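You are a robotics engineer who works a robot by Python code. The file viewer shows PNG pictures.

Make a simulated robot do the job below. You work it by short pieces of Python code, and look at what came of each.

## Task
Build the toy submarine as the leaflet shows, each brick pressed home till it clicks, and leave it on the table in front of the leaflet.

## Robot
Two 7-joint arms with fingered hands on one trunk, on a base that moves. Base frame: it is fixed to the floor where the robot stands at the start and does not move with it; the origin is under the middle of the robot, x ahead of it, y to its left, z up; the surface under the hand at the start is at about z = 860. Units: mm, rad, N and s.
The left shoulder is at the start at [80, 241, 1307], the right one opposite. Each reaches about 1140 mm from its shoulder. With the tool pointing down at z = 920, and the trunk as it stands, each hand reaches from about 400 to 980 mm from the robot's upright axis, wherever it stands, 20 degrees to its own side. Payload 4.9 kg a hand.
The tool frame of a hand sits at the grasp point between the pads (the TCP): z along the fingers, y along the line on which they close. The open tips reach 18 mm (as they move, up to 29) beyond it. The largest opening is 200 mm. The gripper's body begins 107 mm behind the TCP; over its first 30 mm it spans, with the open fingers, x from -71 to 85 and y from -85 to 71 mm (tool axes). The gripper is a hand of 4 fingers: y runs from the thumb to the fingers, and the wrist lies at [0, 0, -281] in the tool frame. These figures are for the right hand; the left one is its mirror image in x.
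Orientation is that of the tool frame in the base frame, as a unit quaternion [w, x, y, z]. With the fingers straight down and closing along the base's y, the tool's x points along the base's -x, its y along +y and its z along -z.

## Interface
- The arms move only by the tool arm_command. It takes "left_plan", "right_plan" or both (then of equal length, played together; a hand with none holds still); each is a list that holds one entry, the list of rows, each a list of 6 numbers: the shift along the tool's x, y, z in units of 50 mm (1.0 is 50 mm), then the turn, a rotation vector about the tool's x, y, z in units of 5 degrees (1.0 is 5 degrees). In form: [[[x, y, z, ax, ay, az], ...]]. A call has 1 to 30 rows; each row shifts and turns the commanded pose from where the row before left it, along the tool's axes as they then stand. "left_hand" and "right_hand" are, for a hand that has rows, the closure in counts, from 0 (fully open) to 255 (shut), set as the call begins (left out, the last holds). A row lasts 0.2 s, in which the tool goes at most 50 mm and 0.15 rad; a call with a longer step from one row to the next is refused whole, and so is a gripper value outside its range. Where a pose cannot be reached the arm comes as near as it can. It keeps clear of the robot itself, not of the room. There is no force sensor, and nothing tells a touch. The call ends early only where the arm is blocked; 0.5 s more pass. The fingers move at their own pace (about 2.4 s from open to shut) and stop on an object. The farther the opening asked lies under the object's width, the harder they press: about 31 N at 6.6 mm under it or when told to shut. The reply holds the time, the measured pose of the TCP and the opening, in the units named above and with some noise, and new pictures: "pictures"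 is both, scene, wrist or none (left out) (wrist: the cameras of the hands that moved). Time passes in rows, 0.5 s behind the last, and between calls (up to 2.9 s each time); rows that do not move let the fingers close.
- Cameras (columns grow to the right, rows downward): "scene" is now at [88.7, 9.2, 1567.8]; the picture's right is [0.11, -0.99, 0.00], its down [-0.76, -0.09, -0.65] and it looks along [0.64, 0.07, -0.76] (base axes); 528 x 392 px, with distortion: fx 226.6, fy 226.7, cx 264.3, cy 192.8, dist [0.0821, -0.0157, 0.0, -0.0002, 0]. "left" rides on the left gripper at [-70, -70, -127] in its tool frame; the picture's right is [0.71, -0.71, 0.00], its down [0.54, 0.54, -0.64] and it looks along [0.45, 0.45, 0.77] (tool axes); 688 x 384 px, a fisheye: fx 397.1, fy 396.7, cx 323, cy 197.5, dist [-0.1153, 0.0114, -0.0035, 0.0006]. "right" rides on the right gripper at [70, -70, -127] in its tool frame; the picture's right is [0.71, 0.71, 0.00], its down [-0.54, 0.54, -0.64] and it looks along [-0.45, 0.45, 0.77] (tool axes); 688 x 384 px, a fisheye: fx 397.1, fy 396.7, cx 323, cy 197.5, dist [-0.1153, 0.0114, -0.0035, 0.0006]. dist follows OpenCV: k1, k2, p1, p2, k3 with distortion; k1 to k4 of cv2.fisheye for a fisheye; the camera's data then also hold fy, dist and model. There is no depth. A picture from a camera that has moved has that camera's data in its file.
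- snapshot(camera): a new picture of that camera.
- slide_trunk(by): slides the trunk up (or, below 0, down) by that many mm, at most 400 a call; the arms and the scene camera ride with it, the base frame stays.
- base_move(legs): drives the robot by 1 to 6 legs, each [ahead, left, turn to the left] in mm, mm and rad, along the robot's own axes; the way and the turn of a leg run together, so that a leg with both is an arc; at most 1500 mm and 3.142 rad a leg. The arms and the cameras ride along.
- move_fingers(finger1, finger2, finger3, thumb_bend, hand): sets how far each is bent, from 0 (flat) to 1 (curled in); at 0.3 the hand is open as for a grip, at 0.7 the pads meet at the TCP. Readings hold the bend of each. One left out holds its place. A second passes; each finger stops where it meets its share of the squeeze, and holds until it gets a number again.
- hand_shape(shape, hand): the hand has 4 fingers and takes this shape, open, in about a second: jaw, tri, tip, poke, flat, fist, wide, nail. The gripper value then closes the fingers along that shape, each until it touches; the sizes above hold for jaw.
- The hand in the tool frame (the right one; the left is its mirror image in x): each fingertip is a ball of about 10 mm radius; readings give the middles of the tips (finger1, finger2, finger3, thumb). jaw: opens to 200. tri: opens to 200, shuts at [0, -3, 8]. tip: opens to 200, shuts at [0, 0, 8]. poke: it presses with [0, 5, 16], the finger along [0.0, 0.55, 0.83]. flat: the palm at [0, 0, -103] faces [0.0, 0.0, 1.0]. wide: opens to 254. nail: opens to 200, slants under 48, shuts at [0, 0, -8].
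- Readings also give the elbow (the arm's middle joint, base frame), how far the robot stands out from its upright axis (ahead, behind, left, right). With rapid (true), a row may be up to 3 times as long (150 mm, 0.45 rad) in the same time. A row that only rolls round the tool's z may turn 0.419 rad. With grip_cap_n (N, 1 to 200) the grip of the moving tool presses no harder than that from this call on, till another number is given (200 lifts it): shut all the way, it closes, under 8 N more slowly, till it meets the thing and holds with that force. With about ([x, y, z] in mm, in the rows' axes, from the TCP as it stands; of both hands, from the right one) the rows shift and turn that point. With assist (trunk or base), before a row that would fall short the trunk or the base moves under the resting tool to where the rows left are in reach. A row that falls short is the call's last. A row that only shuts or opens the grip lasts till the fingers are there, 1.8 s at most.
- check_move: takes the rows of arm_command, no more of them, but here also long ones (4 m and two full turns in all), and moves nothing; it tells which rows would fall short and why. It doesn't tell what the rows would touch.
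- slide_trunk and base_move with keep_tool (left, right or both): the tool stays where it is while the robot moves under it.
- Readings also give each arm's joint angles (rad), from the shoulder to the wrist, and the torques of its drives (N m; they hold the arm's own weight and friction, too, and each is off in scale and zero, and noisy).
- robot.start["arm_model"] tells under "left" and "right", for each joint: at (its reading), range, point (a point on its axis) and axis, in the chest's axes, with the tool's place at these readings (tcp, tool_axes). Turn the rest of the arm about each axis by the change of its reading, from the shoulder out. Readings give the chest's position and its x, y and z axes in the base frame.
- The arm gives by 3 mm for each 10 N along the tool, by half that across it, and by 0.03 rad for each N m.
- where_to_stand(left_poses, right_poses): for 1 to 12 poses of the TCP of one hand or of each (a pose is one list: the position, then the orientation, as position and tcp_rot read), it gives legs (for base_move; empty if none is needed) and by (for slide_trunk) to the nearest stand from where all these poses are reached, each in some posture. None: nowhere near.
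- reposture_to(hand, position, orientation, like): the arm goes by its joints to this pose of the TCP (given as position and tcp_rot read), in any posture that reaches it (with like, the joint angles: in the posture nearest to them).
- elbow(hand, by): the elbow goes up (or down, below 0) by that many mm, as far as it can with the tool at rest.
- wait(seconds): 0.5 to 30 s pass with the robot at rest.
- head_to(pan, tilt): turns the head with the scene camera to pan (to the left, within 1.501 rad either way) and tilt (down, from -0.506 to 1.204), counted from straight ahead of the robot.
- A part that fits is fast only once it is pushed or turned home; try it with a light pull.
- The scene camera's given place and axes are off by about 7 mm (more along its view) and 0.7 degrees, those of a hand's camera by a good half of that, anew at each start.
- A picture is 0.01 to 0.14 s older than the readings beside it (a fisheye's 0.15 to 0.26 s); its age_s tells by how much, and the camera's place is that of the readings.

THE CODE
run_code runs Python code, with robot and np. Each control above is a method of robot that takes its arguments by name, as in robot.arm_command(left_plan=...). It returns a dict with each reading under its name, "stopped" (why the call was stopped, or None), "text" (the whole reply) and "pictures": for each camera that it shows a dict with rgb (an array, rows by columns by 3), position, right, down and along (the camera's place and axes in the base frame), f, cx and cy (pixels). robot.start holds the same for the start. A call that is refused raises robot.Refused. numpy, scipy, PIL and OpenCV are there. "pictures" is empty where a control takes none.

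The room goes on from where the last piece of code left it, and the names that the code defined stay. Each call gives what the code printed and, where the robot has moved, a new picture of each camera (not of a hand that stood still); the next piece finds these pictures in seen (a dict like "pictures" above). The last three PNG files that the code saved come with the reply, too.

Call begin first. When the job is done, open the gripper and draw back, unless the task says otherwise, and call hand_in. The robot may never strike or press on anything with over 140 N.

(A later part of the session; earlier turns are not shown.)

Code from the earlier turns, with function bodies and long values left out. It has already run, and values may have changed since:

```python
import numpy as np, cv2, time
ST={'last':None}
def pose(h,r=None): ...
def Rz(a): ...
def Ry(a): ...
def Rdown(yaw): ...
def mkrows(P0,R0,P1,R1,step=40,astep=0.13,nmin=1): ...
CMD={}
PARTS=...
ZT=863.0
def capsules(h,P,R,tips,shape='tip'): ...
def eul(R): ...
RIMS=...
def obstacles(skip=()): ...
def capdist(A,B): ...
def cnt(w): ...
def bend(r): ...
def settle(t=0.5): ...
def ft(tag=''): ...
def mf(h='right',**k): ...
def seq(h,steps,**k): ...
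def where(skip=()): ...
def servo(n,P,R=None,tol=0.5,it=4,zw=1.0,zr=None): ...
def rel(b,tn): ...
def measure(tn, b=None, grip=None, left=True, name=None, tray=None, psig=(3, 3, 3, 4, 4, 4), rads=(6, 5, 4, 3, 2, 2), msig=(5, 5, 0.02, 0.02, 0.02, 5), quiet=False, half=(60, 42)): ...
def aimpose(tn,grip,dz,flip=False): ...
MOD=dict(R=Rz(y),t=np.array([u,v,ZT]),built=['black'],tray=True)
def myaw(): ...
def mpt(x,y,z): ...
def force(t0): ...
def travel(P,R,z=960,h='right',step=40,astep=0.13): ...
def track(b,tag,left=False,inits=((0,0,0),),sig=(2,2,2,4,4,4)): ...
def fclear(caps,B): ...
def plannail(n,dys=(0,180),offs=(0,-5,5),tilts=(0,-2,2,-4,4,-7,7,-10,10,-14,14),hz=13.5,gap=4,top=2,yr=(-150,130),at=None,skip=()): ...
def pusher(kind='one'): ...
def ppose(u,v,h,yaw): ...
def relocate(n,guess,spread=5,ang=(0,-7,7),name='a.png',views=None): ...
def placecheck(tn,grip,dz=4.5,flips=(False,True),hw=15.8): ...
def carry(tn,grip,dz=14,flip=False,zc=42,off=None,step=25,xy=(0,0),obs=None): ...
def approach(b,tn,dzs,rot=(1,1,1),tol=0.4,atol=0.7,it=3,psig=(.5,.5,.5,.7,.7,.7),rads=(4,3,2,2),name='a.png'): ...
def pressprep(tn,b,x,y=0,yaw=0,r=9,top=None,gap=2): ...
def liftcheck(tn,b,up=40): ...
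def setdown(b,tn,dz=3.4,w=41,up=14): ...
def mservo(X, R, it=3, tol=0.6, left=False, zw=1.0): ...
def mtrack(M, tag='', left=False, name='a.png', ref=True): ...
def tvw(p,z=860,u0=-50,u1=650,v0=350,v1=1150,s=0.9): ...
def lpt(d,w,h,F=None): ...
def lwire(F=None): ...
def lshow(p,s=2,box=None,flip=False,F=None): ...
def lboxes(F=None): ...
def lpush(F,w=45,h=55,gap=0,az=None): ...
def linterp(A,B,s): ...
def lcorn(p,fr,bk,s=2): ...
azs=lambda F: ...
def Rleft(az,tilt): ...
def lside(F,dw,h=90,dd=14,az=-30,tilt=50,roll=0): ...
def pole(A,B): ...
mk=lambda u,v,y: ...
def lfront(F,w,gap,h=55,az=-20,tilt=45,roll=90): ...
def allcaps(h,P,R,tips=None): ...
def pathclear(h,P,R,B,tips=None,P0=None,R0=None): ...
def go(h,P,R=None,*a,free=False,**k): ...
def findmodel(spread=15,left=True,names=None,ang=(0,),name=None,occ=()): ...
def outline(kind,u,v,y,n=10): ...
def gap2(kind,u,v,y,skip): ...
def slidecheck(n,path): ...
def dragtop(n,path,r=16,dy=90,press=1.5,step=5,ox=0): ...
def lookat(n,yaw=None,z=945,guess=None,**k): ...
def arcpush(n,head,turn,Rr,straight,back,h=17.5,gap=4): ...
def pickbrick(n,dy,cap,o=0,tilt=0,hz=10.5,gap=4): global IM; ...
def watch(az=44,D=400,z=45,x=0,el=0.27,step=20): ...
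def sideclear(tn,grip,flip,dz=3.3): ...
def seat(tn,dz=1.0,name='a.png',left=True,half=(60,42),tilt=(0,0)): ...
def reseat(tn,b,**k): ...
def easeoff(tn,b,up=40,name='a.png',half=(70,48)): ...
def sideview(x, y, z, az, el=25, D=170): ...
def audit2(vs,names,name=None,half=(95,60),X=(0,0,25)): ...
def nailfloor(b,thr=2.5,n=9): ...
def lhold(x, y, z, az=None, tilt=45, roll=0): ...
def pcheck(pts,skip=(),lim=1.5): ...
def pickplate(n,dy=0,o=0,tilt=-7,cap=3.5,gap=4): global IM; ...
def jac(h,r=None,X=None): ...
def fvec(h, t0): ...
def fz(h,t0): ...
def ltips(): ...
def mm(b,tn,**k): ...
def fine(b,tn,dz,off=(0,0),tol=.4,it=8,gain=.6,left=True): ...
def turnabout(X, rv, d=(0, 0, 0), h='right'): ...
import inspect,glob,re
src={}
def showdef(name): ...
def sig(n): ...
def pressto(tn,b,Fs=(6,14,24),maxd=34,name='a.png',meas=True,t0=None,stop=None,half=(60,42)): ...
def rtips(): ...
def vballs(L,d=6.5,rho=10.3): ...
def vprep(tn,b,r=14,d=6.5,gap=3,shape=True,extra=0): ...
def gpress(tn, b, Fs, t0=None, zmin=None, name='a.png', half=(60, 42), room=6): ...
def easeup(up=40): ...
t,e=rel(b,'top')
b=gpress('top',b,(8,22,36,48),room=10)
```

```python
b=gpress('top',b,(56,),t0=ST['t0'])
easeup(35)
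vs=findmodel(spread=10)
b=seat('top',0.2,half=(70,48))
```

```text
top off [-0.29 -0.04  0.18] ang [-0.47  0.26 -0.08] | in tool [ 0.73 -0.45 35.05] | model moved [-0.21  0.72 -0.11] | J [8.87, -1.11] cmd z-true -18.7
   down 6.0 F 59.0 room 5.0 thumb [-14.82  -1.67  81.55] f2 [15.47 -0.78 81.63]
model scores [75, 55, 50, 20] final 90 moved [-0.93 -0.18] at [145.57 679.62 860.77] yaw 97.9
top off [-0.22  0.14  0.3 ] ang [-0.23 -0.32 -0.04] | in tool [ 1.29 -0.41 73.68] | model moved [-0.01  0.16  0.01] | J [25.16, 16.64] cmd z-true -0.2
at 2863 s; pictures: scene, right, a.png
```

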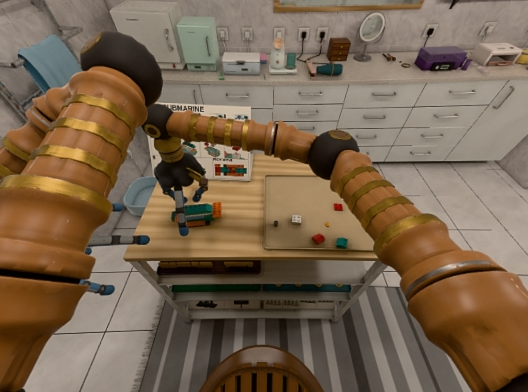

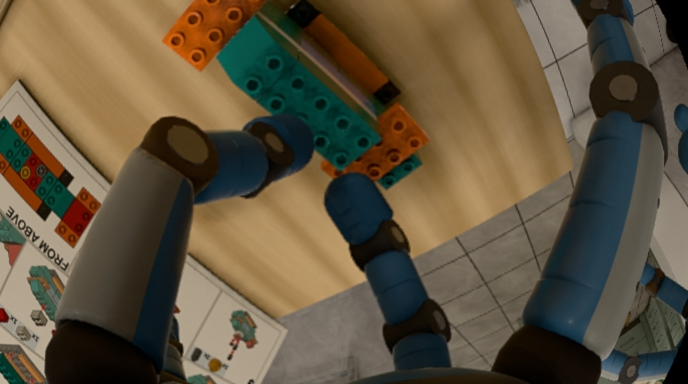

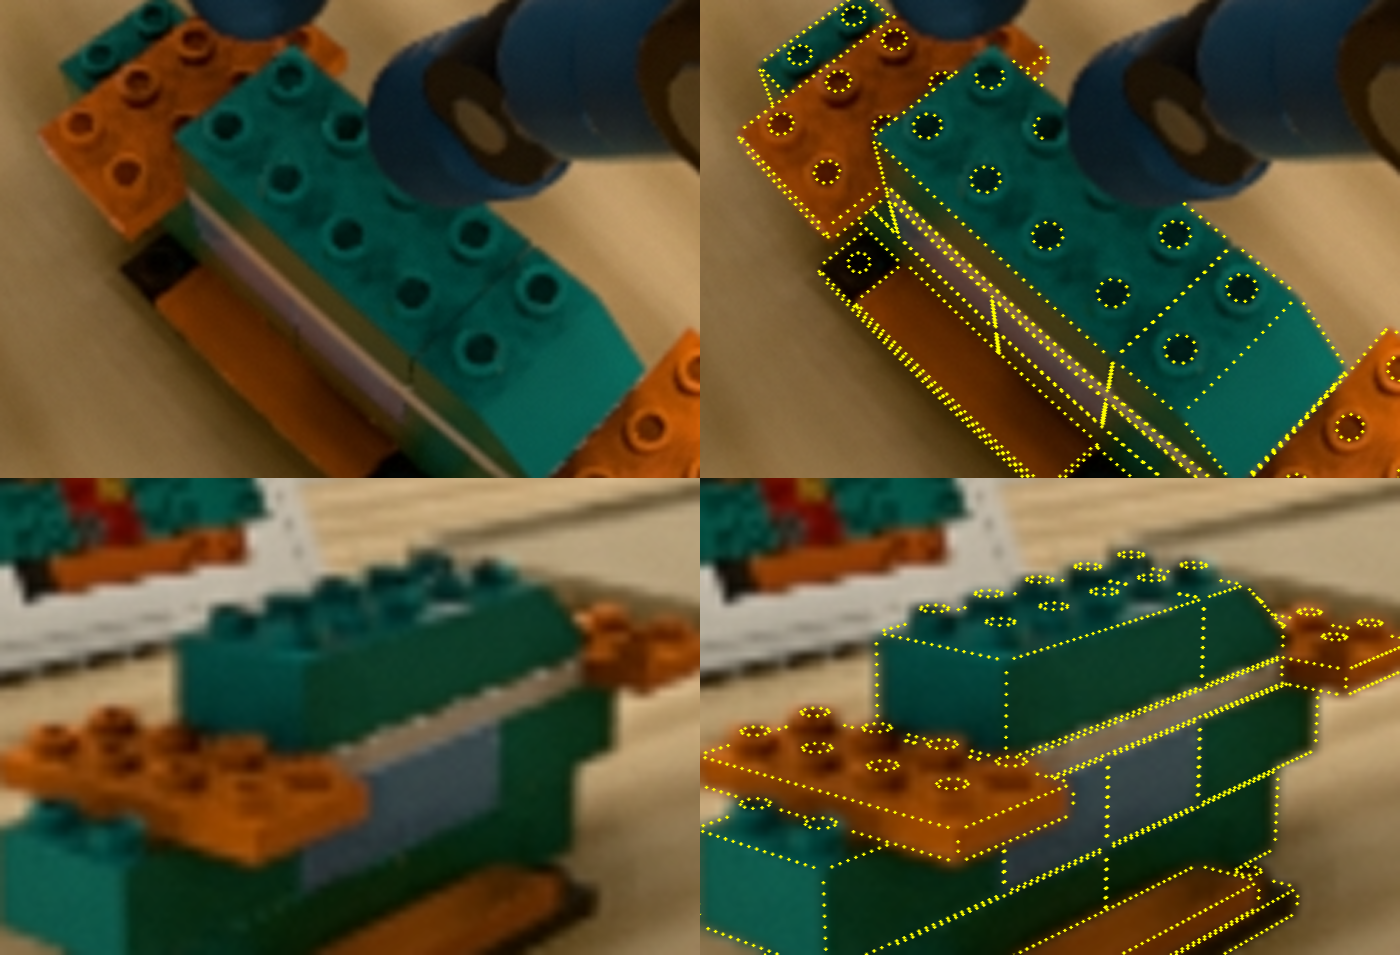

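```python
MOD['built'].append('top')
open('h40.py','w').write('''
def vpose(u,v,y,f2front=True,d=6.5,up=0,extra=2):
    t=np.array(ST['last']['right_fingertips']); D=t[1]-t[3]; L=np.linalg.norm(D[1:]); B,F=vballs(L,d)
    a=np.degrees(np.arctan2(B[1]-F[1],F[0]-B[0]))+extra; e=np.degrees(np.arctan2(D[2],D[1]))
    R=Rz(y)@(Ry(a-e)@Rdown(-90) if f2front else Ry(a+e)@Rdown(90)); M=(B+F)/2
    return np.array([u,v,ZT+M[1]+up])+Rz(y)@[M[0],0,0]-R@((t[1]+t[3])/2),R
def vdrag(n,path,f2front=True,Fd=5,step=4):
    k,u,v,y=PARTS[n]; poses=[vpose(*w,f2front=f2front) for w in [(u,v,y)]+list(path)]
    P,R=poses[0]; travel(P+[0,-2,25],R,z=max(945,P[2]+25)); servo(None,P+[0,0,6],R,it=3,tol=.6)
    t0=np.array(ST['last']['right_joint torques']); go('right',CMD['right'][0]-[0,0,4],step=2,quiet=True)
    for i in range(8):
        go('right',CMD['right'][0]-[0,0,1],quiet=True)
        if force(t0)>Fd-1: break
    settle(); Pt,Rt=where([n]); print('down',5+i,'F %.1f'%force(t0),'true-P',Pt-P); off=CMD['right'][0]-P; IM=[]
    for w,(P,R) in zip(path,poses[1:]):
        go('right',P+off,R,step=step,astep=.05,quiet=True); settle(); Pt,Rt=where([n]); print('  at',w,'true-P',Pt-P)
        if Pt[2]-P[2]>0.5: off[2]-=1
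    seq('right',[[0,0,2],[0,0,3],[0,0,5],[0,0,15]]); settle(); relocate(n,path[-1],ang=(0,-10,-20,-35))
''')
exec(open('h40.py').read()); src[40]=open('h40.py').read()
print(RIMS)
path=[(60,150,66),(80,135,75),(82,130,110),(82,125,145),(82,125,175)]
slidecheck('tslA',path)
for w in [PARTS['tslA'][1:]]+path:
    P,R=vpose(*w); tips=np.array(ST['last']['right_fingertips'])
    print(np.round(P),eul(R),fclear(capsules('right',P,R,tips),obstacles(['tslA'])))
plannail('tslA',dys=(180,),offs=(5,),tilts=(-5,-7),hz=13,at=(82,125,165))
```

```text
{'rimL': (array([[ 1.  ,  0.01,  0.  ],
       [-0.01,  1.  ,  0.  ],
       [ 0.  ,  0.  ,  1.  ]]), array([198.83, 424.94, 867.3 ]), array([180. ,   2. ,   7.3])), 'rimR': (array([[ 1.  ,  0.01,  0.  ],
       [-0.01,  1.  ,  0.  ],
       [ 0.  ,  0.  ,  1.  ]]), array([192.83,  -1.02, 867.3 ]), array([180. ,   2. ,   7.3])), 'rimN': (array([[ 1.  ,  0.01,  0.  ],
       [-0.01,  1.  ,  0.  ],
       [ 0.  ,  0.  ,  1.  ]]), array([ 17.85, 214.47, 867.3 ]), array([  2. , 215. ,   7.3])), 'rimF': (array([[ 1.  ,  0.01,  0.  ],
       [-0.01,  1.  ,  0.  ],
       [ 0.  ,  0.  ,  1.  ]]), array([374.81, 209.44, 867.3 ]), array([  2. , 215. ,   7.3])), 'leaflet': (array([[ 0.86,  0.07,  0.5 ],
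       [-0.06,  1.  , -0.04],
       [-0.5 ,  0.  ,  0.87]]), array([437.34, 693.99, 993.7 ]), array([  3., 210., 152.]))}
tslA [ 60. 150.  66.] (3.3, 'rimN')
tslA [ 80. 135.  75.] (22.5, 'rimN')
tslA [ 82. 130. 110.] (40.2, 'yellow')
tslA [ 82. 125. 145.] (41.0, 'rimN')
tslA [ 82. 125. 175.] (41.7, 'rimN')
[ 43. 166. 899.] [-155.87    0.    156.44] [(83.1, 'rimN'), (8.0, 'rslope'), (22.4, 'rplate'), (16.8, 'rimN')]
[ 62. 154. 899.] [-155.87    0.    156.  ] [(68.6, 'rimN'), (20.5, 'rslope'), (26.1, 'rplate'), (30.5, 'rimN')]
[ 81. 140. 899.] [-155.87    0.    165.  ] [(60.3, 'rimN'), (21.0, 'yellow'), (22.3, 'rplate'), (50.3, 'rimN')]
[ 80. 134. 899.] [-155.87    0.   -160.  ] [(61.5, 'rimN'), (19.8, 'rslope'), (33.6, 'rplate'), (60.2, 'rimN')]
[ 78. 128. 899.] [-155.87    0.   -125.  ] [(25.7, 'rimN'), (25.1, 'rimN'), (38.5, 'white'), (63.1, 'yellow')]
[ 77. 125. 899.] [-155.87    0.    -95.  ] [(23.3, 'rimR'), (20.9, 'rimN'), (16.1, 'rslope'), (56.2, 'yellow')]
tslA (3.0, 180, -15, 5, -5, [(32.3, 'rimN'), (7.5, 'yellow'), (21.6, 'rplate'), (24.0, 'greyB')], (18.5, 8.5))
tslA (2.8, 180, -15, 5, -7, [(31.1, 'rimN'), (7.6, 'yellow'), (23.0, 'rplate'), (23.8, 'greyB')], (16.4, 13.1))
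at 2863 s; pictures: none, as the robot has not moved
```

```python
go('right',CMD['right'][0]+[0,0,15],quiet=True,step=25)
go('right',[120,400,1000],Rdown(-10),quiet=True)
pusher(14)
lookat('tslA',yaw=-24)
path=[(62,148,66),(80,128,75),(82,120,110),(82,116,145),(82,116,178)]
vdrag('tslA',path)
```

```text
pusher [[139.3, -0.2, -9.7], [0.9, 15.2, 9.0], [-139.3, 0.0, -9.9], [0.2, -14.8, 7.8]]
tslA score 65 [ 41.12 162.52  66.38] misfit {}
servo 2 true-P [-0.04  0.14  0.19] [1.3, 18.75, 14.96, 0.47] misfit {}
down 7 F 4.7 true-P [-0.29 -0.76 -0.85]
  at (62, 148, 66) true-P [ 0.32 -2.   -1.53]
  at (80, 128, 75) true-P [-0.36 -0.9  -1.5 ]
  at (82, 120, 110) true-P [ 0.16 -1.2  -0.86]
  at (82, 116, 145) true-P [-0.93 -1.25 -1.54]
  at (82, 116, 178) true-P [ 0.26 -1.44 -1.81]
tslA score 8 [  85.85  112.91 -176.9 ] misfit {}
at 2898 s; pictures: scene, right, a.png
```

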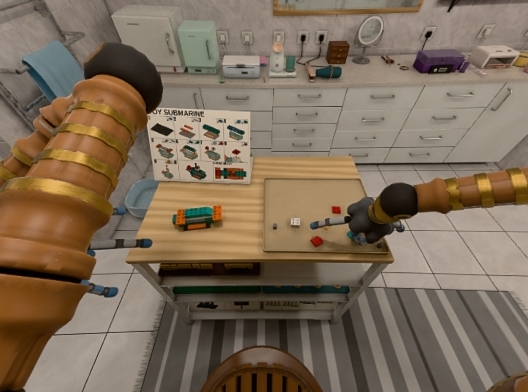

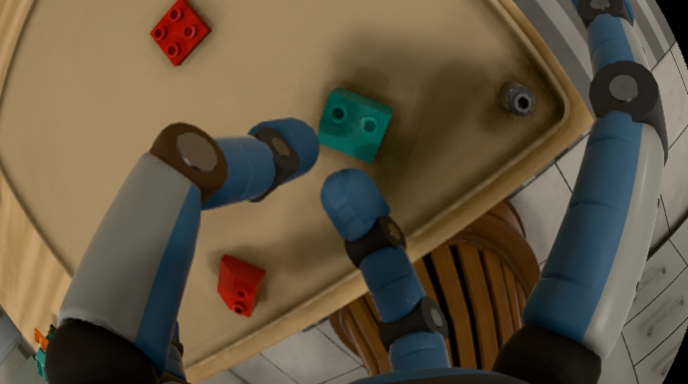

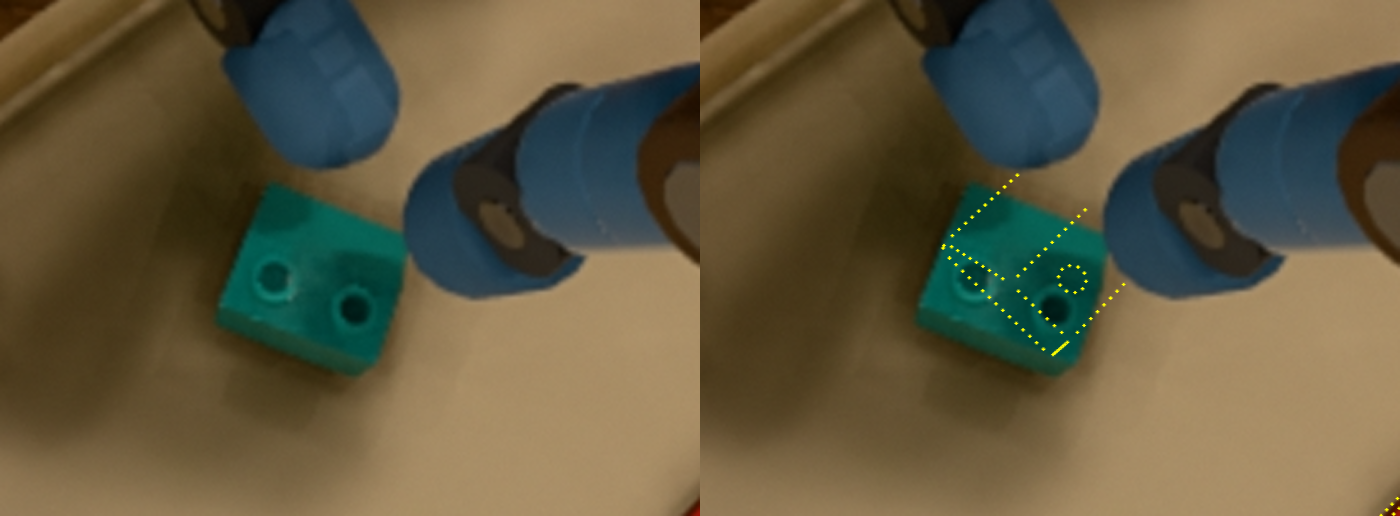

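```python
relocate('tslA',(85,105,115),spread=7,ang=(0,-12,12,24,-24))
```

```text
tslA score 78 [ 85.5  102.32 116.92] misfit {}
at 2898 s; pictures: a.png
```

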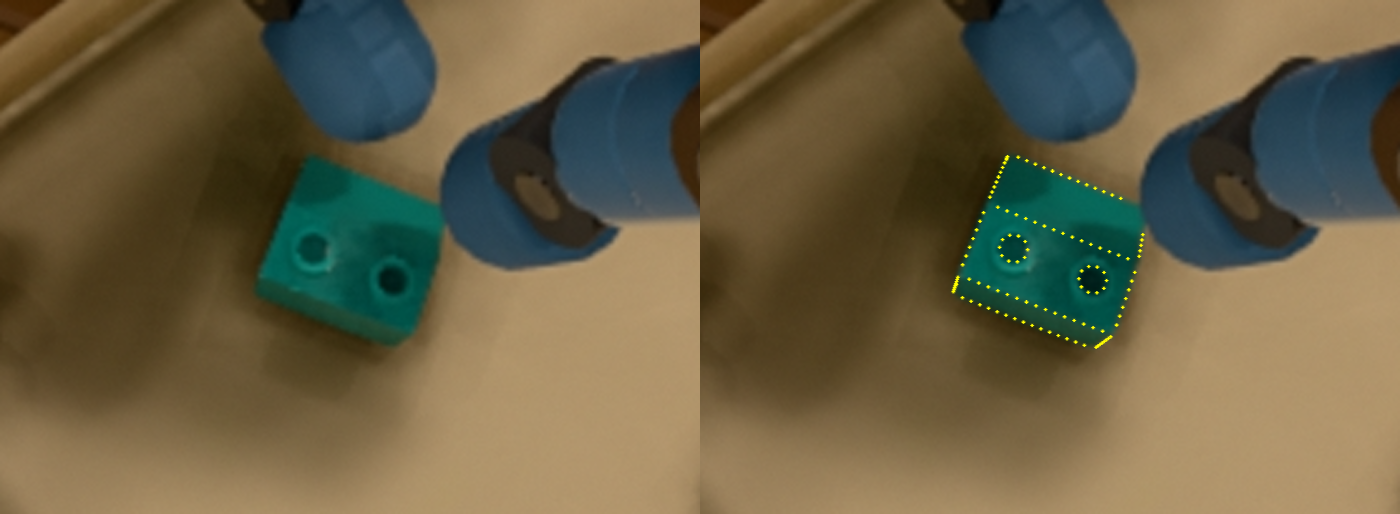

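```python
def twist(n,dyaw,to=None,hy=None,h=12,ox=-2,r0=31,r1=26):
    k,u,v,y=PARTS[n]; pusher(r0); c=np.array([u,v])+ox*np.array([np.cos(np.radians(y)),np.sin(np.radians(y))])
    to=c if to is None else np.array(to,float); N=int(max(2,abs(dyaw)/20))
    pts=[tuple(np.round([*(c+(to-c)*s),h,hy+dyaw*s],1)) for s in np.linspace(0,1,N+1)]
    pcheck(pts,[n])
    P,R=ppose(*pts[0]); travel(P+[-2,0,40],R,z=945); servo(None,P+[0,0,26],R,it=2,tol=.7); servo(None,P,R,it=2,tol=.7); off=CMD['right'][0]-P
    mf(finger2=bend(r1),thumb_bend=bend(r1)); ft()
    for w in pts[1:]:
        P,R=ppose(*w); go('right',P+off,R,step=4,astep=.05,quiet=True)
    mf(finger2=bend(r0+1),thumb_bend=bend(r0+1)); ft()
    seq('right',[[0,0,3],[0,0,10],[0,0,19]]); settle(); relocate(n,(*to,y+dyaw),ang=(0,-10*np.sign(dyaw),-20*np.sign(dyaw)))
go('right',CMD['right'][0]*[1,1,0]+[0,0,955],quiet=True,step=25)
go('right',[85,105,955],Rdown(10),quiet=True)
twist('tslA',65,to=(82,108),hy=-63)
```

```text
pusher [[139.3, -0.2, -9.7], [0.4, 32.4, 8.4], [-139.3, 0.0, -9.9], [0.0, -31.8, 8.5]]
push clearance (5.8, 'tslA', 1, [86.0, 100.0, 12.0, -63.0])
servo 1 true-P [ 0.46 -0.21  0.39] [1.03, 18.9, 15.44, -1.07] misfit {}
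servo 1 true-P [-0.54 -0.53 -0.9 ] [0.95, 19.45, 15.67, -0.57] misfit {}
 2912.5 fingers 128.0 [0.09, 0.63, 0.07, 0.63] [[139.3, -0.2, -9.7], [0.1, 28.3, 7.4], [-139.3, 0.0, -9.9], [-0.4, -27.0, 8.0]]
 2919.5 fingers 129.0 [0.09, 0.61, 0.07, 0.61] [[139.3, -0.2, -9.7], [0.5, 32.0, 7.8], [-139.3, 0.0, -9.9], [0.0, -32.0, 7.7]]
tslA score 48 [ 83.65 108.04 159.99] misfit {}
at 2921 s; pictures: scene, right, a.png
```

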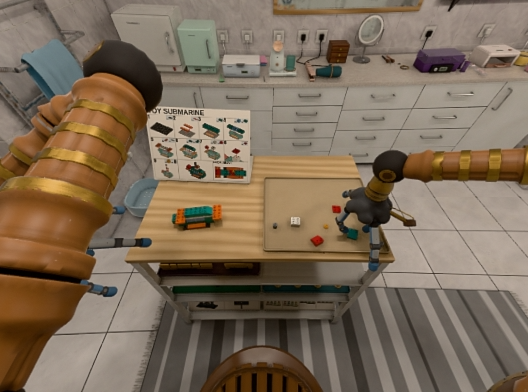

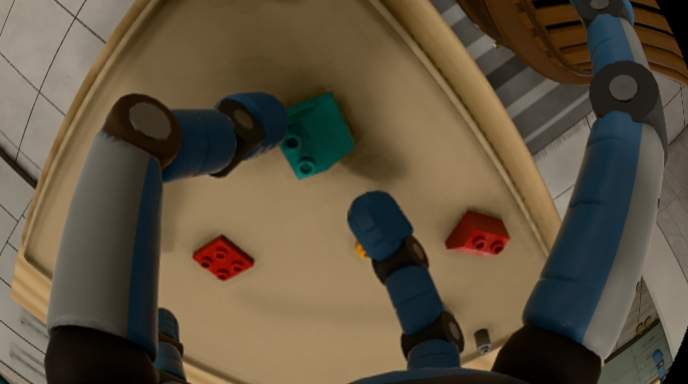

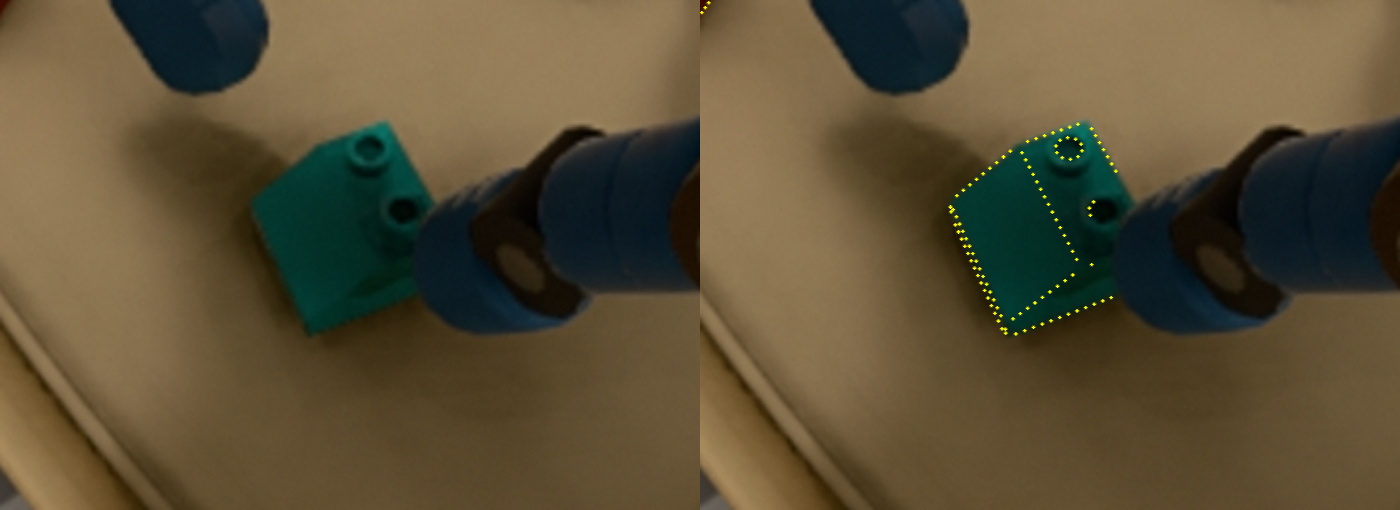

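```python
def reach(*poses,h='right'):
    P0,R0=CMD[h]; rows=[]
    for P,R in poses: rows+=mkrows(P0,R0,np.array(P,float),R,150,.5,1); P0,R0=np.array(P,float),R
    print(robot.check_move(**{h+'_plan':[rows]})['text'][:400])
Rp=Rdown(myaw()-180)@Ry(-6)
reach(([120,400,1000],Rdown(-50)),(mpt(43,0,110),Rp),(mpt(43,0,60),Rp))
print(capdist(allcaps('right',mpt(43,0,60),Rp),allcaps('left',*pose('left'))), pathclear('right',mpt(43,0,60),Rp,lboxes()))
c=plannail('tslA',dys=(180,),offs=(5,),tilts=(-6,),hz=13)
```

```text
every row is in reach
right fingertips at the last pose, as now bent (base frame): [[885.0, 559.0, 916.0], [885.0, 415.0, 913.0], [824.0, 289.0, 946.0], [823.0, 429.0, 913.0]]
32.03339840019346 (165.0, 'leaflet', 'f3')
tslA (2.9, 180, -20, 5, -6, [(27.4, 'rimN'), (19.2, 'yellow'), (49.7, 'rplate'), (11.6, 'greyB')], (13.1, 10.8))
at 2921 s; pictures: scene
```

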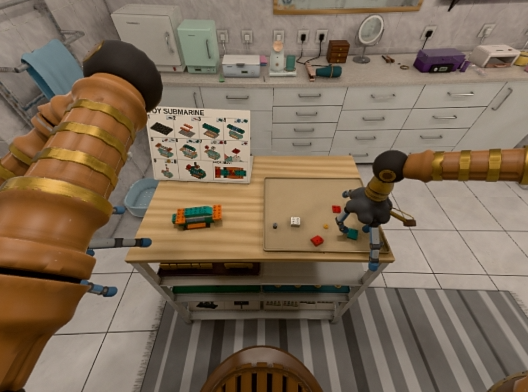

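```python
b=pickbrick('tslA',180,3.5,o=5,tilt=-6,hz=13)
seq('right',[[0,0,6]]+[[0,0,10]]*7); settle()
b=track(b,'lifted'); ft()
placecheck('slF',b.grip,flips=(0,)); sideclear('slF',b.grip,0)
```

```text
fit {('r0', 'tslA'): (117, 0.19), ('r0', 'tray'): (268, 0.26)}
tslA at [ 84.19 108.02 865.5 ] [ -0.     0.   160.22] moved [ 0.54 -0.02  0.23] | hand -cmd [ 0.18 -2.43  1.8 ] dp [-2.19 -0.24 -0.23 -0.01  0.15  0.11]
servo 1 true-P [ 0.68 -0.86 -0.62] [1.24, 19.01, 14.77, -0.6] misfit {}
servo 2 true-P [-0.06  0.33 -0.36] [0.72, 18.98, 14.7, 0.06] misfit {}
open t 2936.5 sc 54 z -0.1 in tool [ 6.11 -0.64  3.98] rot 0 tips [29.7 -8.3] [-30.   -8.1] ball h 12.6 J [18.98, 14.7]
pinch t 2938.5 sc 45 z -0.3 in tool [5.95 0.09 4.19] rot [-0.88  0.04 -0.11] tips [23.7 -8.6] [-22.9  -7.4] ball h 12.5 J [18.99, 14.85]
 2938.5 nail 27.2 [0.15, 0.7, 0.16, 0.6] [[128.6, -0.4, -0.6], [-0.7, 23.7, -8.6], [-130.8, -0.4, -0.3], [0.0, -22.9, -7.4]]
up t 2939.2 sc 42 z 3.8 in tool [5.96 0.19 4.23] rot [-1.32 -0.1  -0.17] tips [23.7 -8.6] [-22.9  -7.4] ball h 16.6 J [18.99, 14.79]
wait t 2940.5 sc 41 z 9.8 in tool [5.93 0.23 4.25] rot [-1.35 -0.07 -0.24] tips [23.7 -8.6] [-22.9  -7.4] ball h 22.7 J [18.69, 15.02]
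wait2 t 2942.0 sc 43 z 9.8 in tool [5.93 0.25 4.29] rot [-1.36  0.01 -0.33] tips [23.7 -8.6] [-22.9  -7.4] ball h 22.6 J [18.98, 14.84]
lifted t 2944.5 sc 53 z 84.4 in tool [5.73 0.26 4.45] rot [-1.18 -0.42 -0.12] tips [23.7 -8.6] [-22.9  -7.4] ball h 97.4 J [18.59, 15.02]
 2944.5 nail 27.2 [0.15, 0.7, 0.16, 0.6] [[130.2, 0.2, -0.6], [-0.7, 23.7, -8.6], [-130.8, -0.4, -0.3], [0.0, -22.9, -7.4]]
slF 0 [ -1.09  -5.48 -82.29] [[(39.2, 'table'), (2.0, 'MorF'), (7.5, 'MslR'), (2.9, 'MorF')], [(47.6, 'table'), (1.9, 'MorF'), (17.8, 'MorR'), (3.1, 'MorF')]]
side clearance [(38.0, 'table'), (6.1, 'MorR')]
at 2944 s; pictures: scene, right, b.png
```

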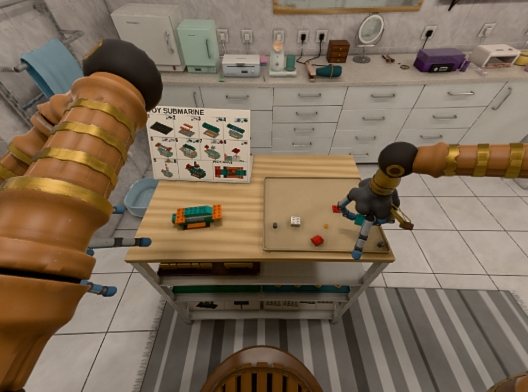

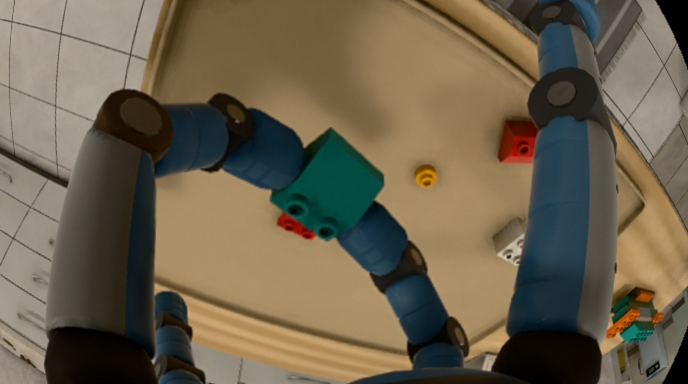

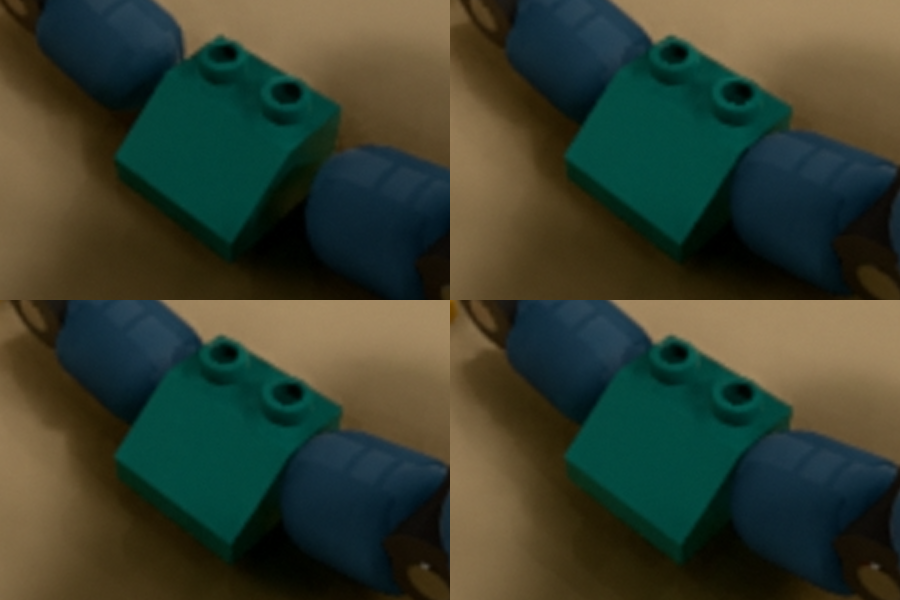

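```python
watch(48,420,x=35,z=60)
P,R=aimpose('slF',b.grip,4,0); print(capdist(allcaps('right',P,R),allcaps('left',*pose('left'))))
ST['off']=np.array([0,-2.,0])
b=carry('slF',b.grip,dz=32,flip=0,zc=108,xy=(5,0),step=18)
```

```text
left err [1.14 2.4  1.29] [(118.9, 'table', 'th')]
61.88542075095063
slF off [ 0.75  2.48 31.55] ang [0.6  0.1  0.09] | in tool [ 5.94 -0.18  4.04] | model moved [-0.1  -0.66 -0.18] | J [27.41, 15.5] cmd z-true 0.9
at 2956 s; pictures: scene, right, left, a.png
```

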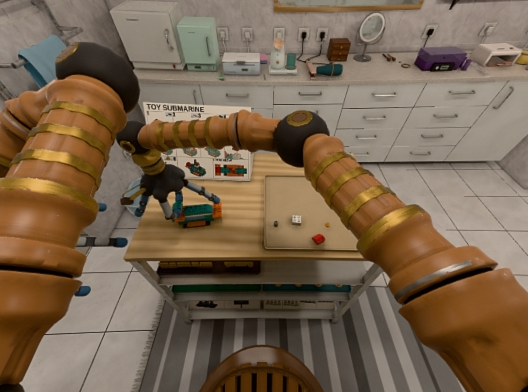

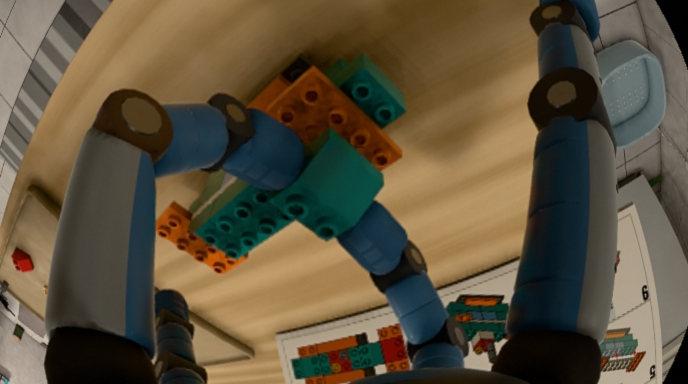

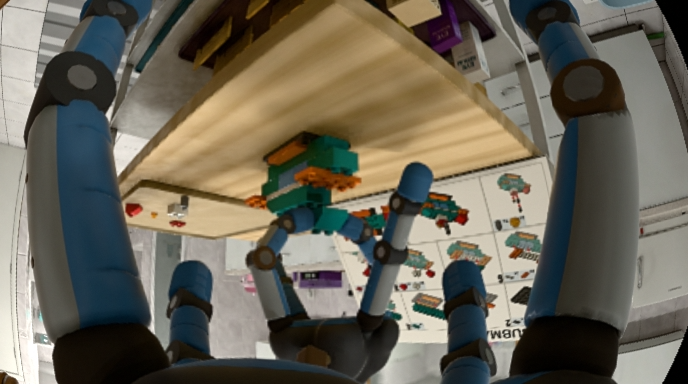

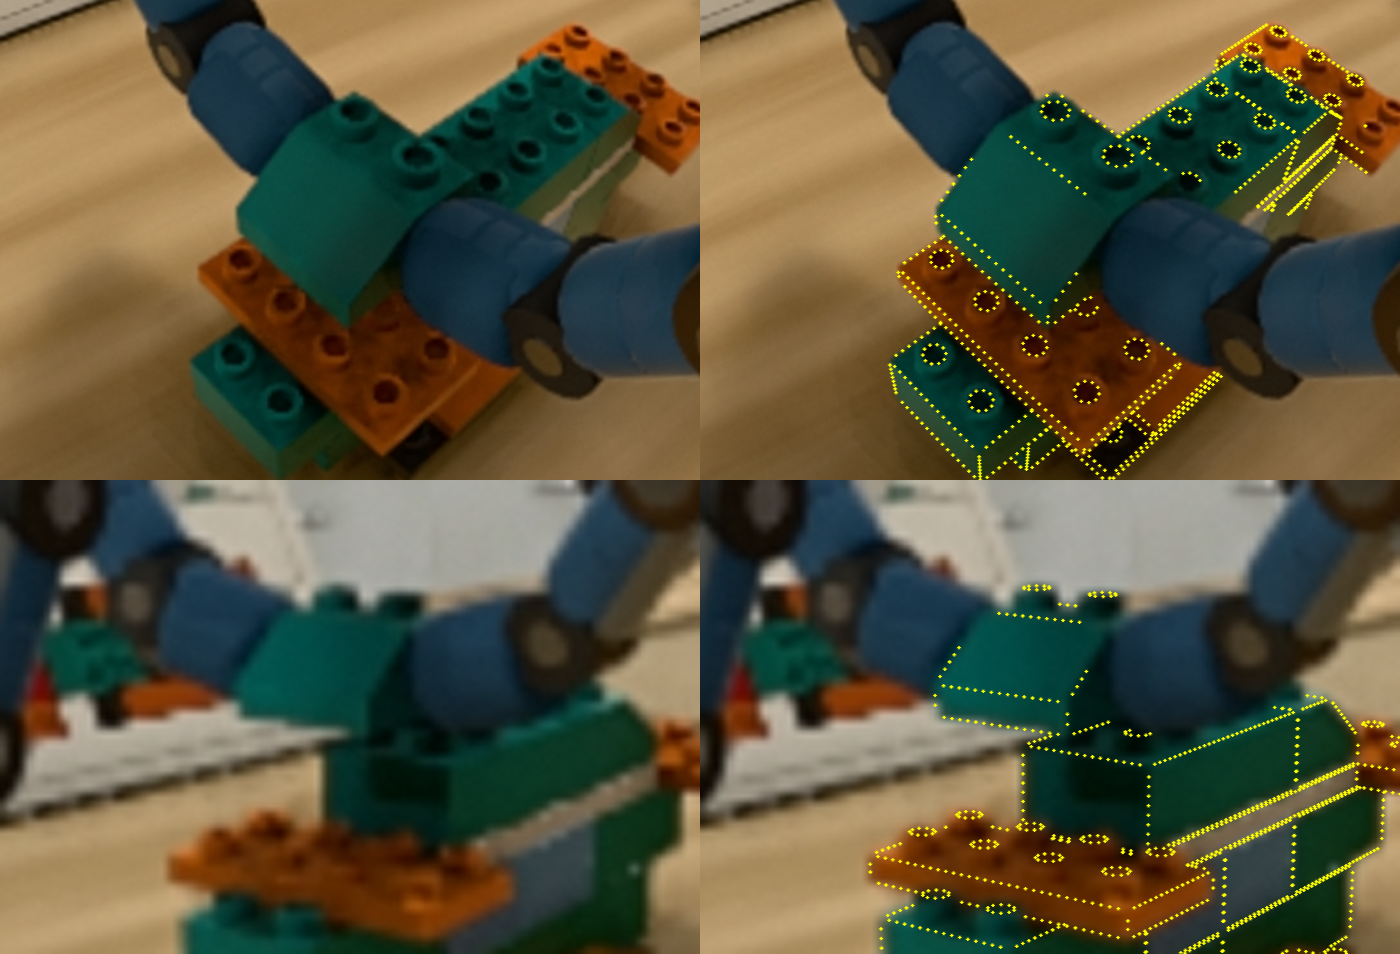

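```python
b=approach(b,'slF',((26,3,0),(15,2.2,0),(8,1.0,0)),it=2)
b=fine(b,'slF',6.2,off=(0.25,0),tol=.35,it=5)
b=measure('slF',grip=b.grip,quiet=True,psig=(.5,.5,.5,.7,.7,.7),rads=(4,3,2,2),name='a.png')
```

```text
slF off [ 2.88  0.68 25.99] ang [0.7  0.08 0.16] | in tool [ 5.98 -0.28  4.  ] | model moved [-0.18  0.05  0.05] | J [26.98, 15.22] cmd z-true 0.9
slF off [ 2.83  0.   26.31] ang [0.25 0.23 0.09] | in tool [ 6.03 -0.35  3.87] | model moved [ 0.51 -0.48  0.04] | J [27.09, 14.98] cmd z-true 0.7
slF off [ 2.3  -0.4  15.15] ang [0.36 0.3  0.12] | in tool [ 5.96 -0.42  3.82] | model moved [-0.69  0.6  -0.05] | J [27.3, 15.01] cmd z-true 0.6
slF off [1.48 0.37 8.17] ang [ 0.19 -0.07  0.02] | in tool [ 6.01 -0.42  3.72] | model moved [ 1.01 -0.24  0.08] | J [27.0, 15.45] cmd z-true 0.6
slF off [1.46 0.4  8.16] ang [ 0.15 -0.12  0.08] | in tool [ 6.05 -0.42  3.65] | model moved [-0.02  0.08 -0.04] | J [27.13, 15.13] cmd z-true 0.5
slF off [-0.15 -0.1   7.27] ang [ 0.1  -0.17  0.12] | in tool [ 6.01 -0.41  3.72] | model moved [-0.03 -0.04 -0.  ] | J [27.18, 15.08] cmd z-true 0.2
slF off [1.01 0.4  6.76] ang [0.03 0.19 0.04] | in tool [ 6.05 -0.53  3.56] | model moved [-0.51 -0.91 -0.02] | J [27.29, 15.09] cmd z-true 0.2
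slF off [-0.05 -0.01  6.21] ang [-0.11  0.32 -0.01] | in tool [ 6.03 -0.48  3.55] | model moved [0.68 0.56 0.03] | J [27.21, 15.19] cmd z-true 0.5
slF off [-0.08 -0.02  6.17] ang [-0.12  0.45 -0.04] | in tool [ 6.01 -0.48  3.57] | model moved [ 0.02  0.03 -0.01] | J [27.21, 15.19] cmd z-true 0.5
at 2966 s; pictures: scene, right, a.png
```

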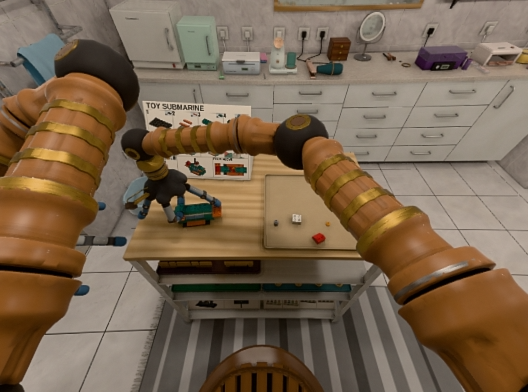

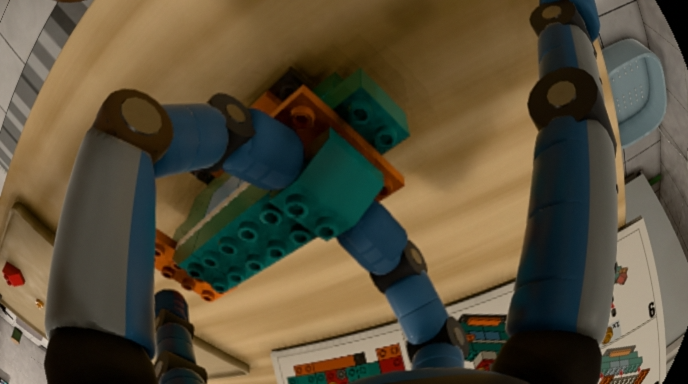

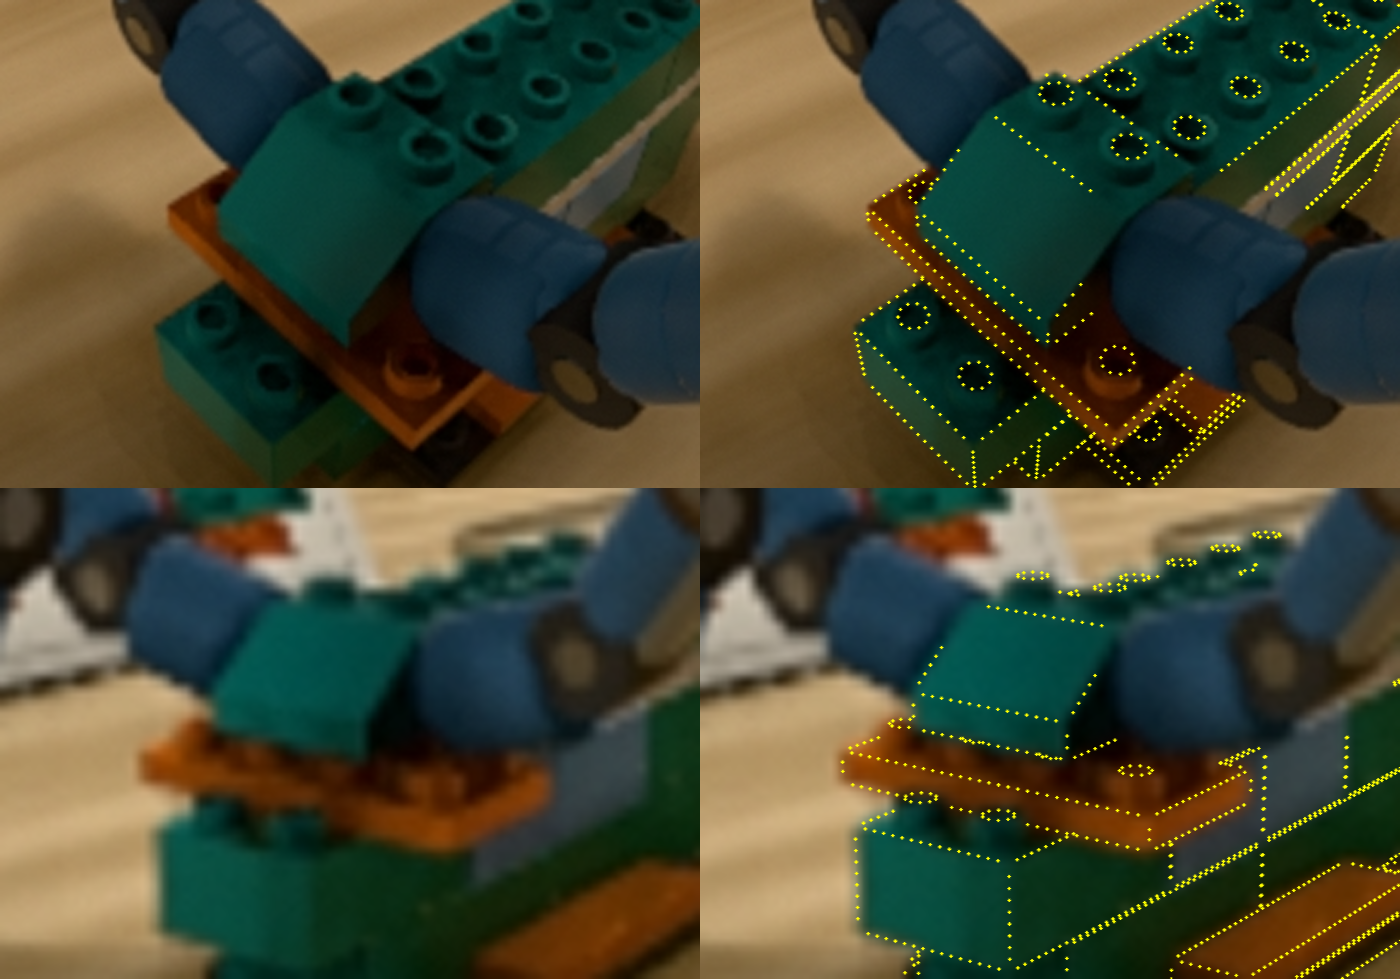

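```python
b=setdown(b,'slF',dz=3.4,w=41,up=22)
t,e=rel(b,'slF'); assert np.abs(t[:2]).max()<.8 and t[2]<4.6
b=vprep('slF',b,d=6,extra=2)
b=measure('slF',b=b,quiet=True,psig=(.5,.5,1,2,2,1),rads=(4,3,2,2),name='a.png')
```

```text
slF off [0.16 0.09 4.12] ang [ 0.05  0.91 -0.29] | in tool [ 5.76 -0.46  3.74] | model moved [-0.34  0.11  0.22] | J [27.24, 14.83] cmd z-true -0.4
slF off [-0.02  0.18  3.77] ang [ 0.49 -0.6  -0.36] | in tool [ 8.59  0.23 25.15] | model moved [-0.41  0.11 -0.35] | J [27.0, 14.92] cmd z-true 0.4
tips [ 0.1 14.9  7.8] [  0.  -14.8   8.6] L 29.7 tilt -24.7 want [array([34.  ,  0.  , 87.39]), array([61.69,  0.  , 76.66])]
slF off [0.18 0.36 3.71] ang [ 1.   -1.13 -0.23] | in tool [ 0.26 24.38 58.24] | model moved [-0.14  0.37 -0.03] | J [29.7, 10.58] cmd z-true 0.4
slF off [0.15 0.4  3.6 ] ang [ 1.15 -1.54 -0.15] | in tool [ 0.15 16.3  43.02] | model moved [1.07 0.34 0.03] | J [29.9, 10.18] cmd z-true 1.2
tips at [48.16  0.22 93.23]
slF off [0.2  0.33 3.55] ang [ 0.91 -1.56 -0.18] | in tool [-0.1  13.04 36.46] | model moved [-2.03 -0.38 -0.06] | J [29.74, 10.33] cmd z-true 0.4
slF off [0.19 0.33 3.61] ang [ 0.94 -1.48 -0.18] | in tool [ 0.02 13.28 35.54] | model moved [0.79 0.13 0.04] | J [30.0, 10.29] cmd z-true 0.4
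tips at [47.77  0.26 85.18]
thumb,f2 [[34.14  0.19 91.1 ]
 [61.39  0.33 79.26]]
slF off [0.2  0.33 3.61] ang [ 0.92 -1.43 -0.24] | in tool [-0.01 13.3  35.57] | model moved [ 0.01 -0.02 -0.01] | J [30.0, 10.29] cmd z-true 0.4
at 2984 s; pictures: scene, right, a.png
```

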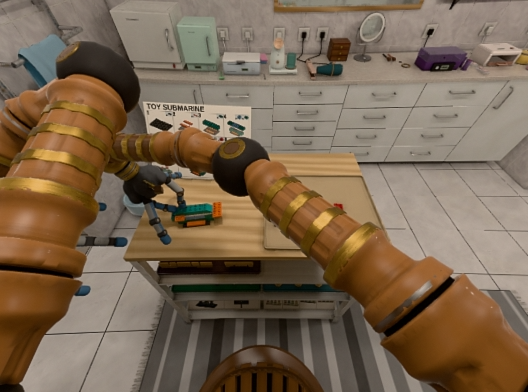

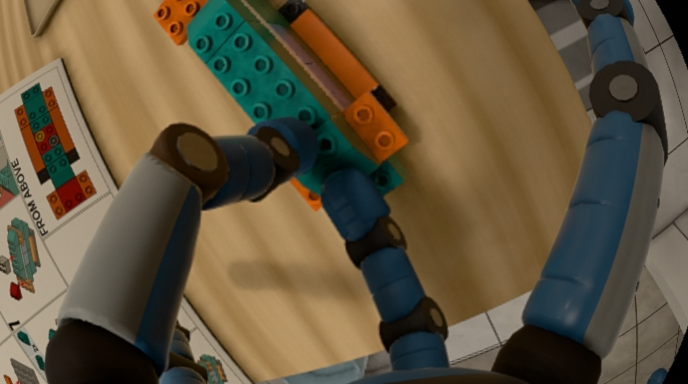

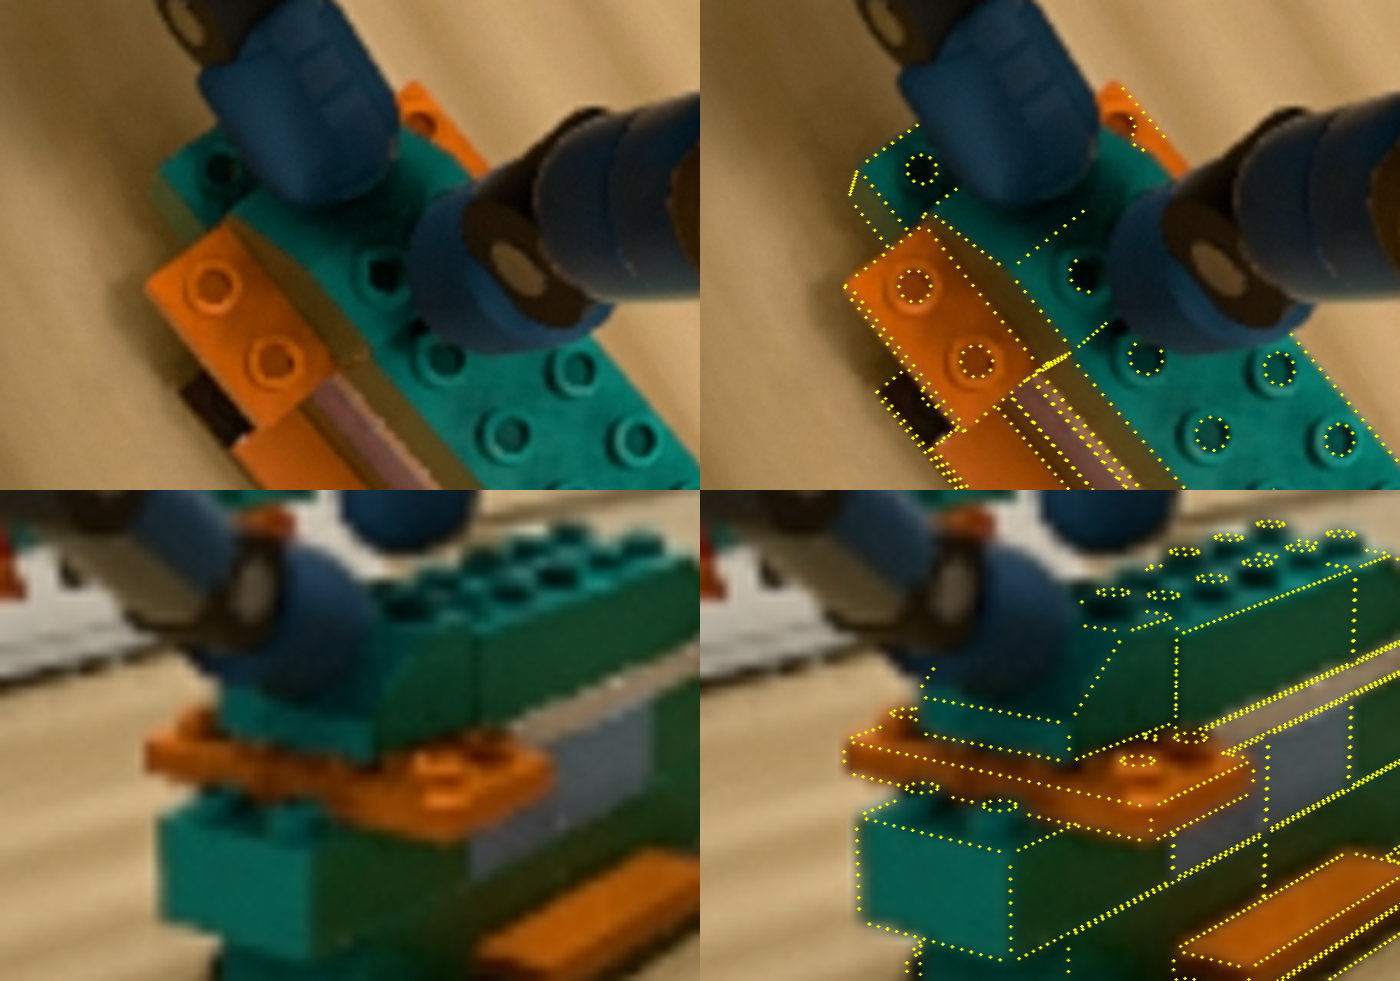

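```python
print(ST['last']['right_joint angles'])
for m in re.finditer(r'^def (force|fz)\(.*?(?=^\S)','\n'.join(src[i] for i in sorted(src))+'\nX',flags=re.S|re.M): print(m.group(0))
_force=force
def force(t0): return 1.4*fz('right',t0)
b=gpress('slF',b,(6,12)); print(_force(ST['t0']),force(ST['t0']))
```

```text
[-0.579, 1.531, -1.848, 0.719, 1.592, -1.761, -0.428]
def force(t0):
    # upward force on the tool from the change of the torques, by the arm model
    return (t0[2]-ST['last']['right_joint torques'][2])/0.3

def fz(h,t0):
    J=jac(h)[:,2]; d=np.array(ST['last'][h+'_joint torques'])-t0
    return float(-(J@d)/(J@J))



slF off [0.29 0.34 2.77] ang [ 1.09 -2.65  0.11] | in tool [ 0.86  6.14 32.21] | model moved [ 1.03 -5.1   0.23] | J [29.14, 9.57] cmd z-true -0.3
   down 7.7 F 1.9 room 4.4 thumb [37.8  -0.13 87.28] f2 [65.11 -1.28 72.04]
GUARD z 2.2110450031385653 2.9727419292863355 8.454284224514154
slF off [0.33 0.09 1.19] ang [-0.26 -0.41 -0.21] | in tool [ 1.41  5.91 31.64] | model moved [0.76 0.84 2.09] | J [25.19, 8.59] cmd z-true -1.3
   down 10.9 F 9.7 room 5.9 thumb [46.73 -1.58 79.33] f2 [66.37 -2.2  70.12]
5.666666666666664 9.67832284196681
at 2991 s; pictures: scene, right, a.png
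```

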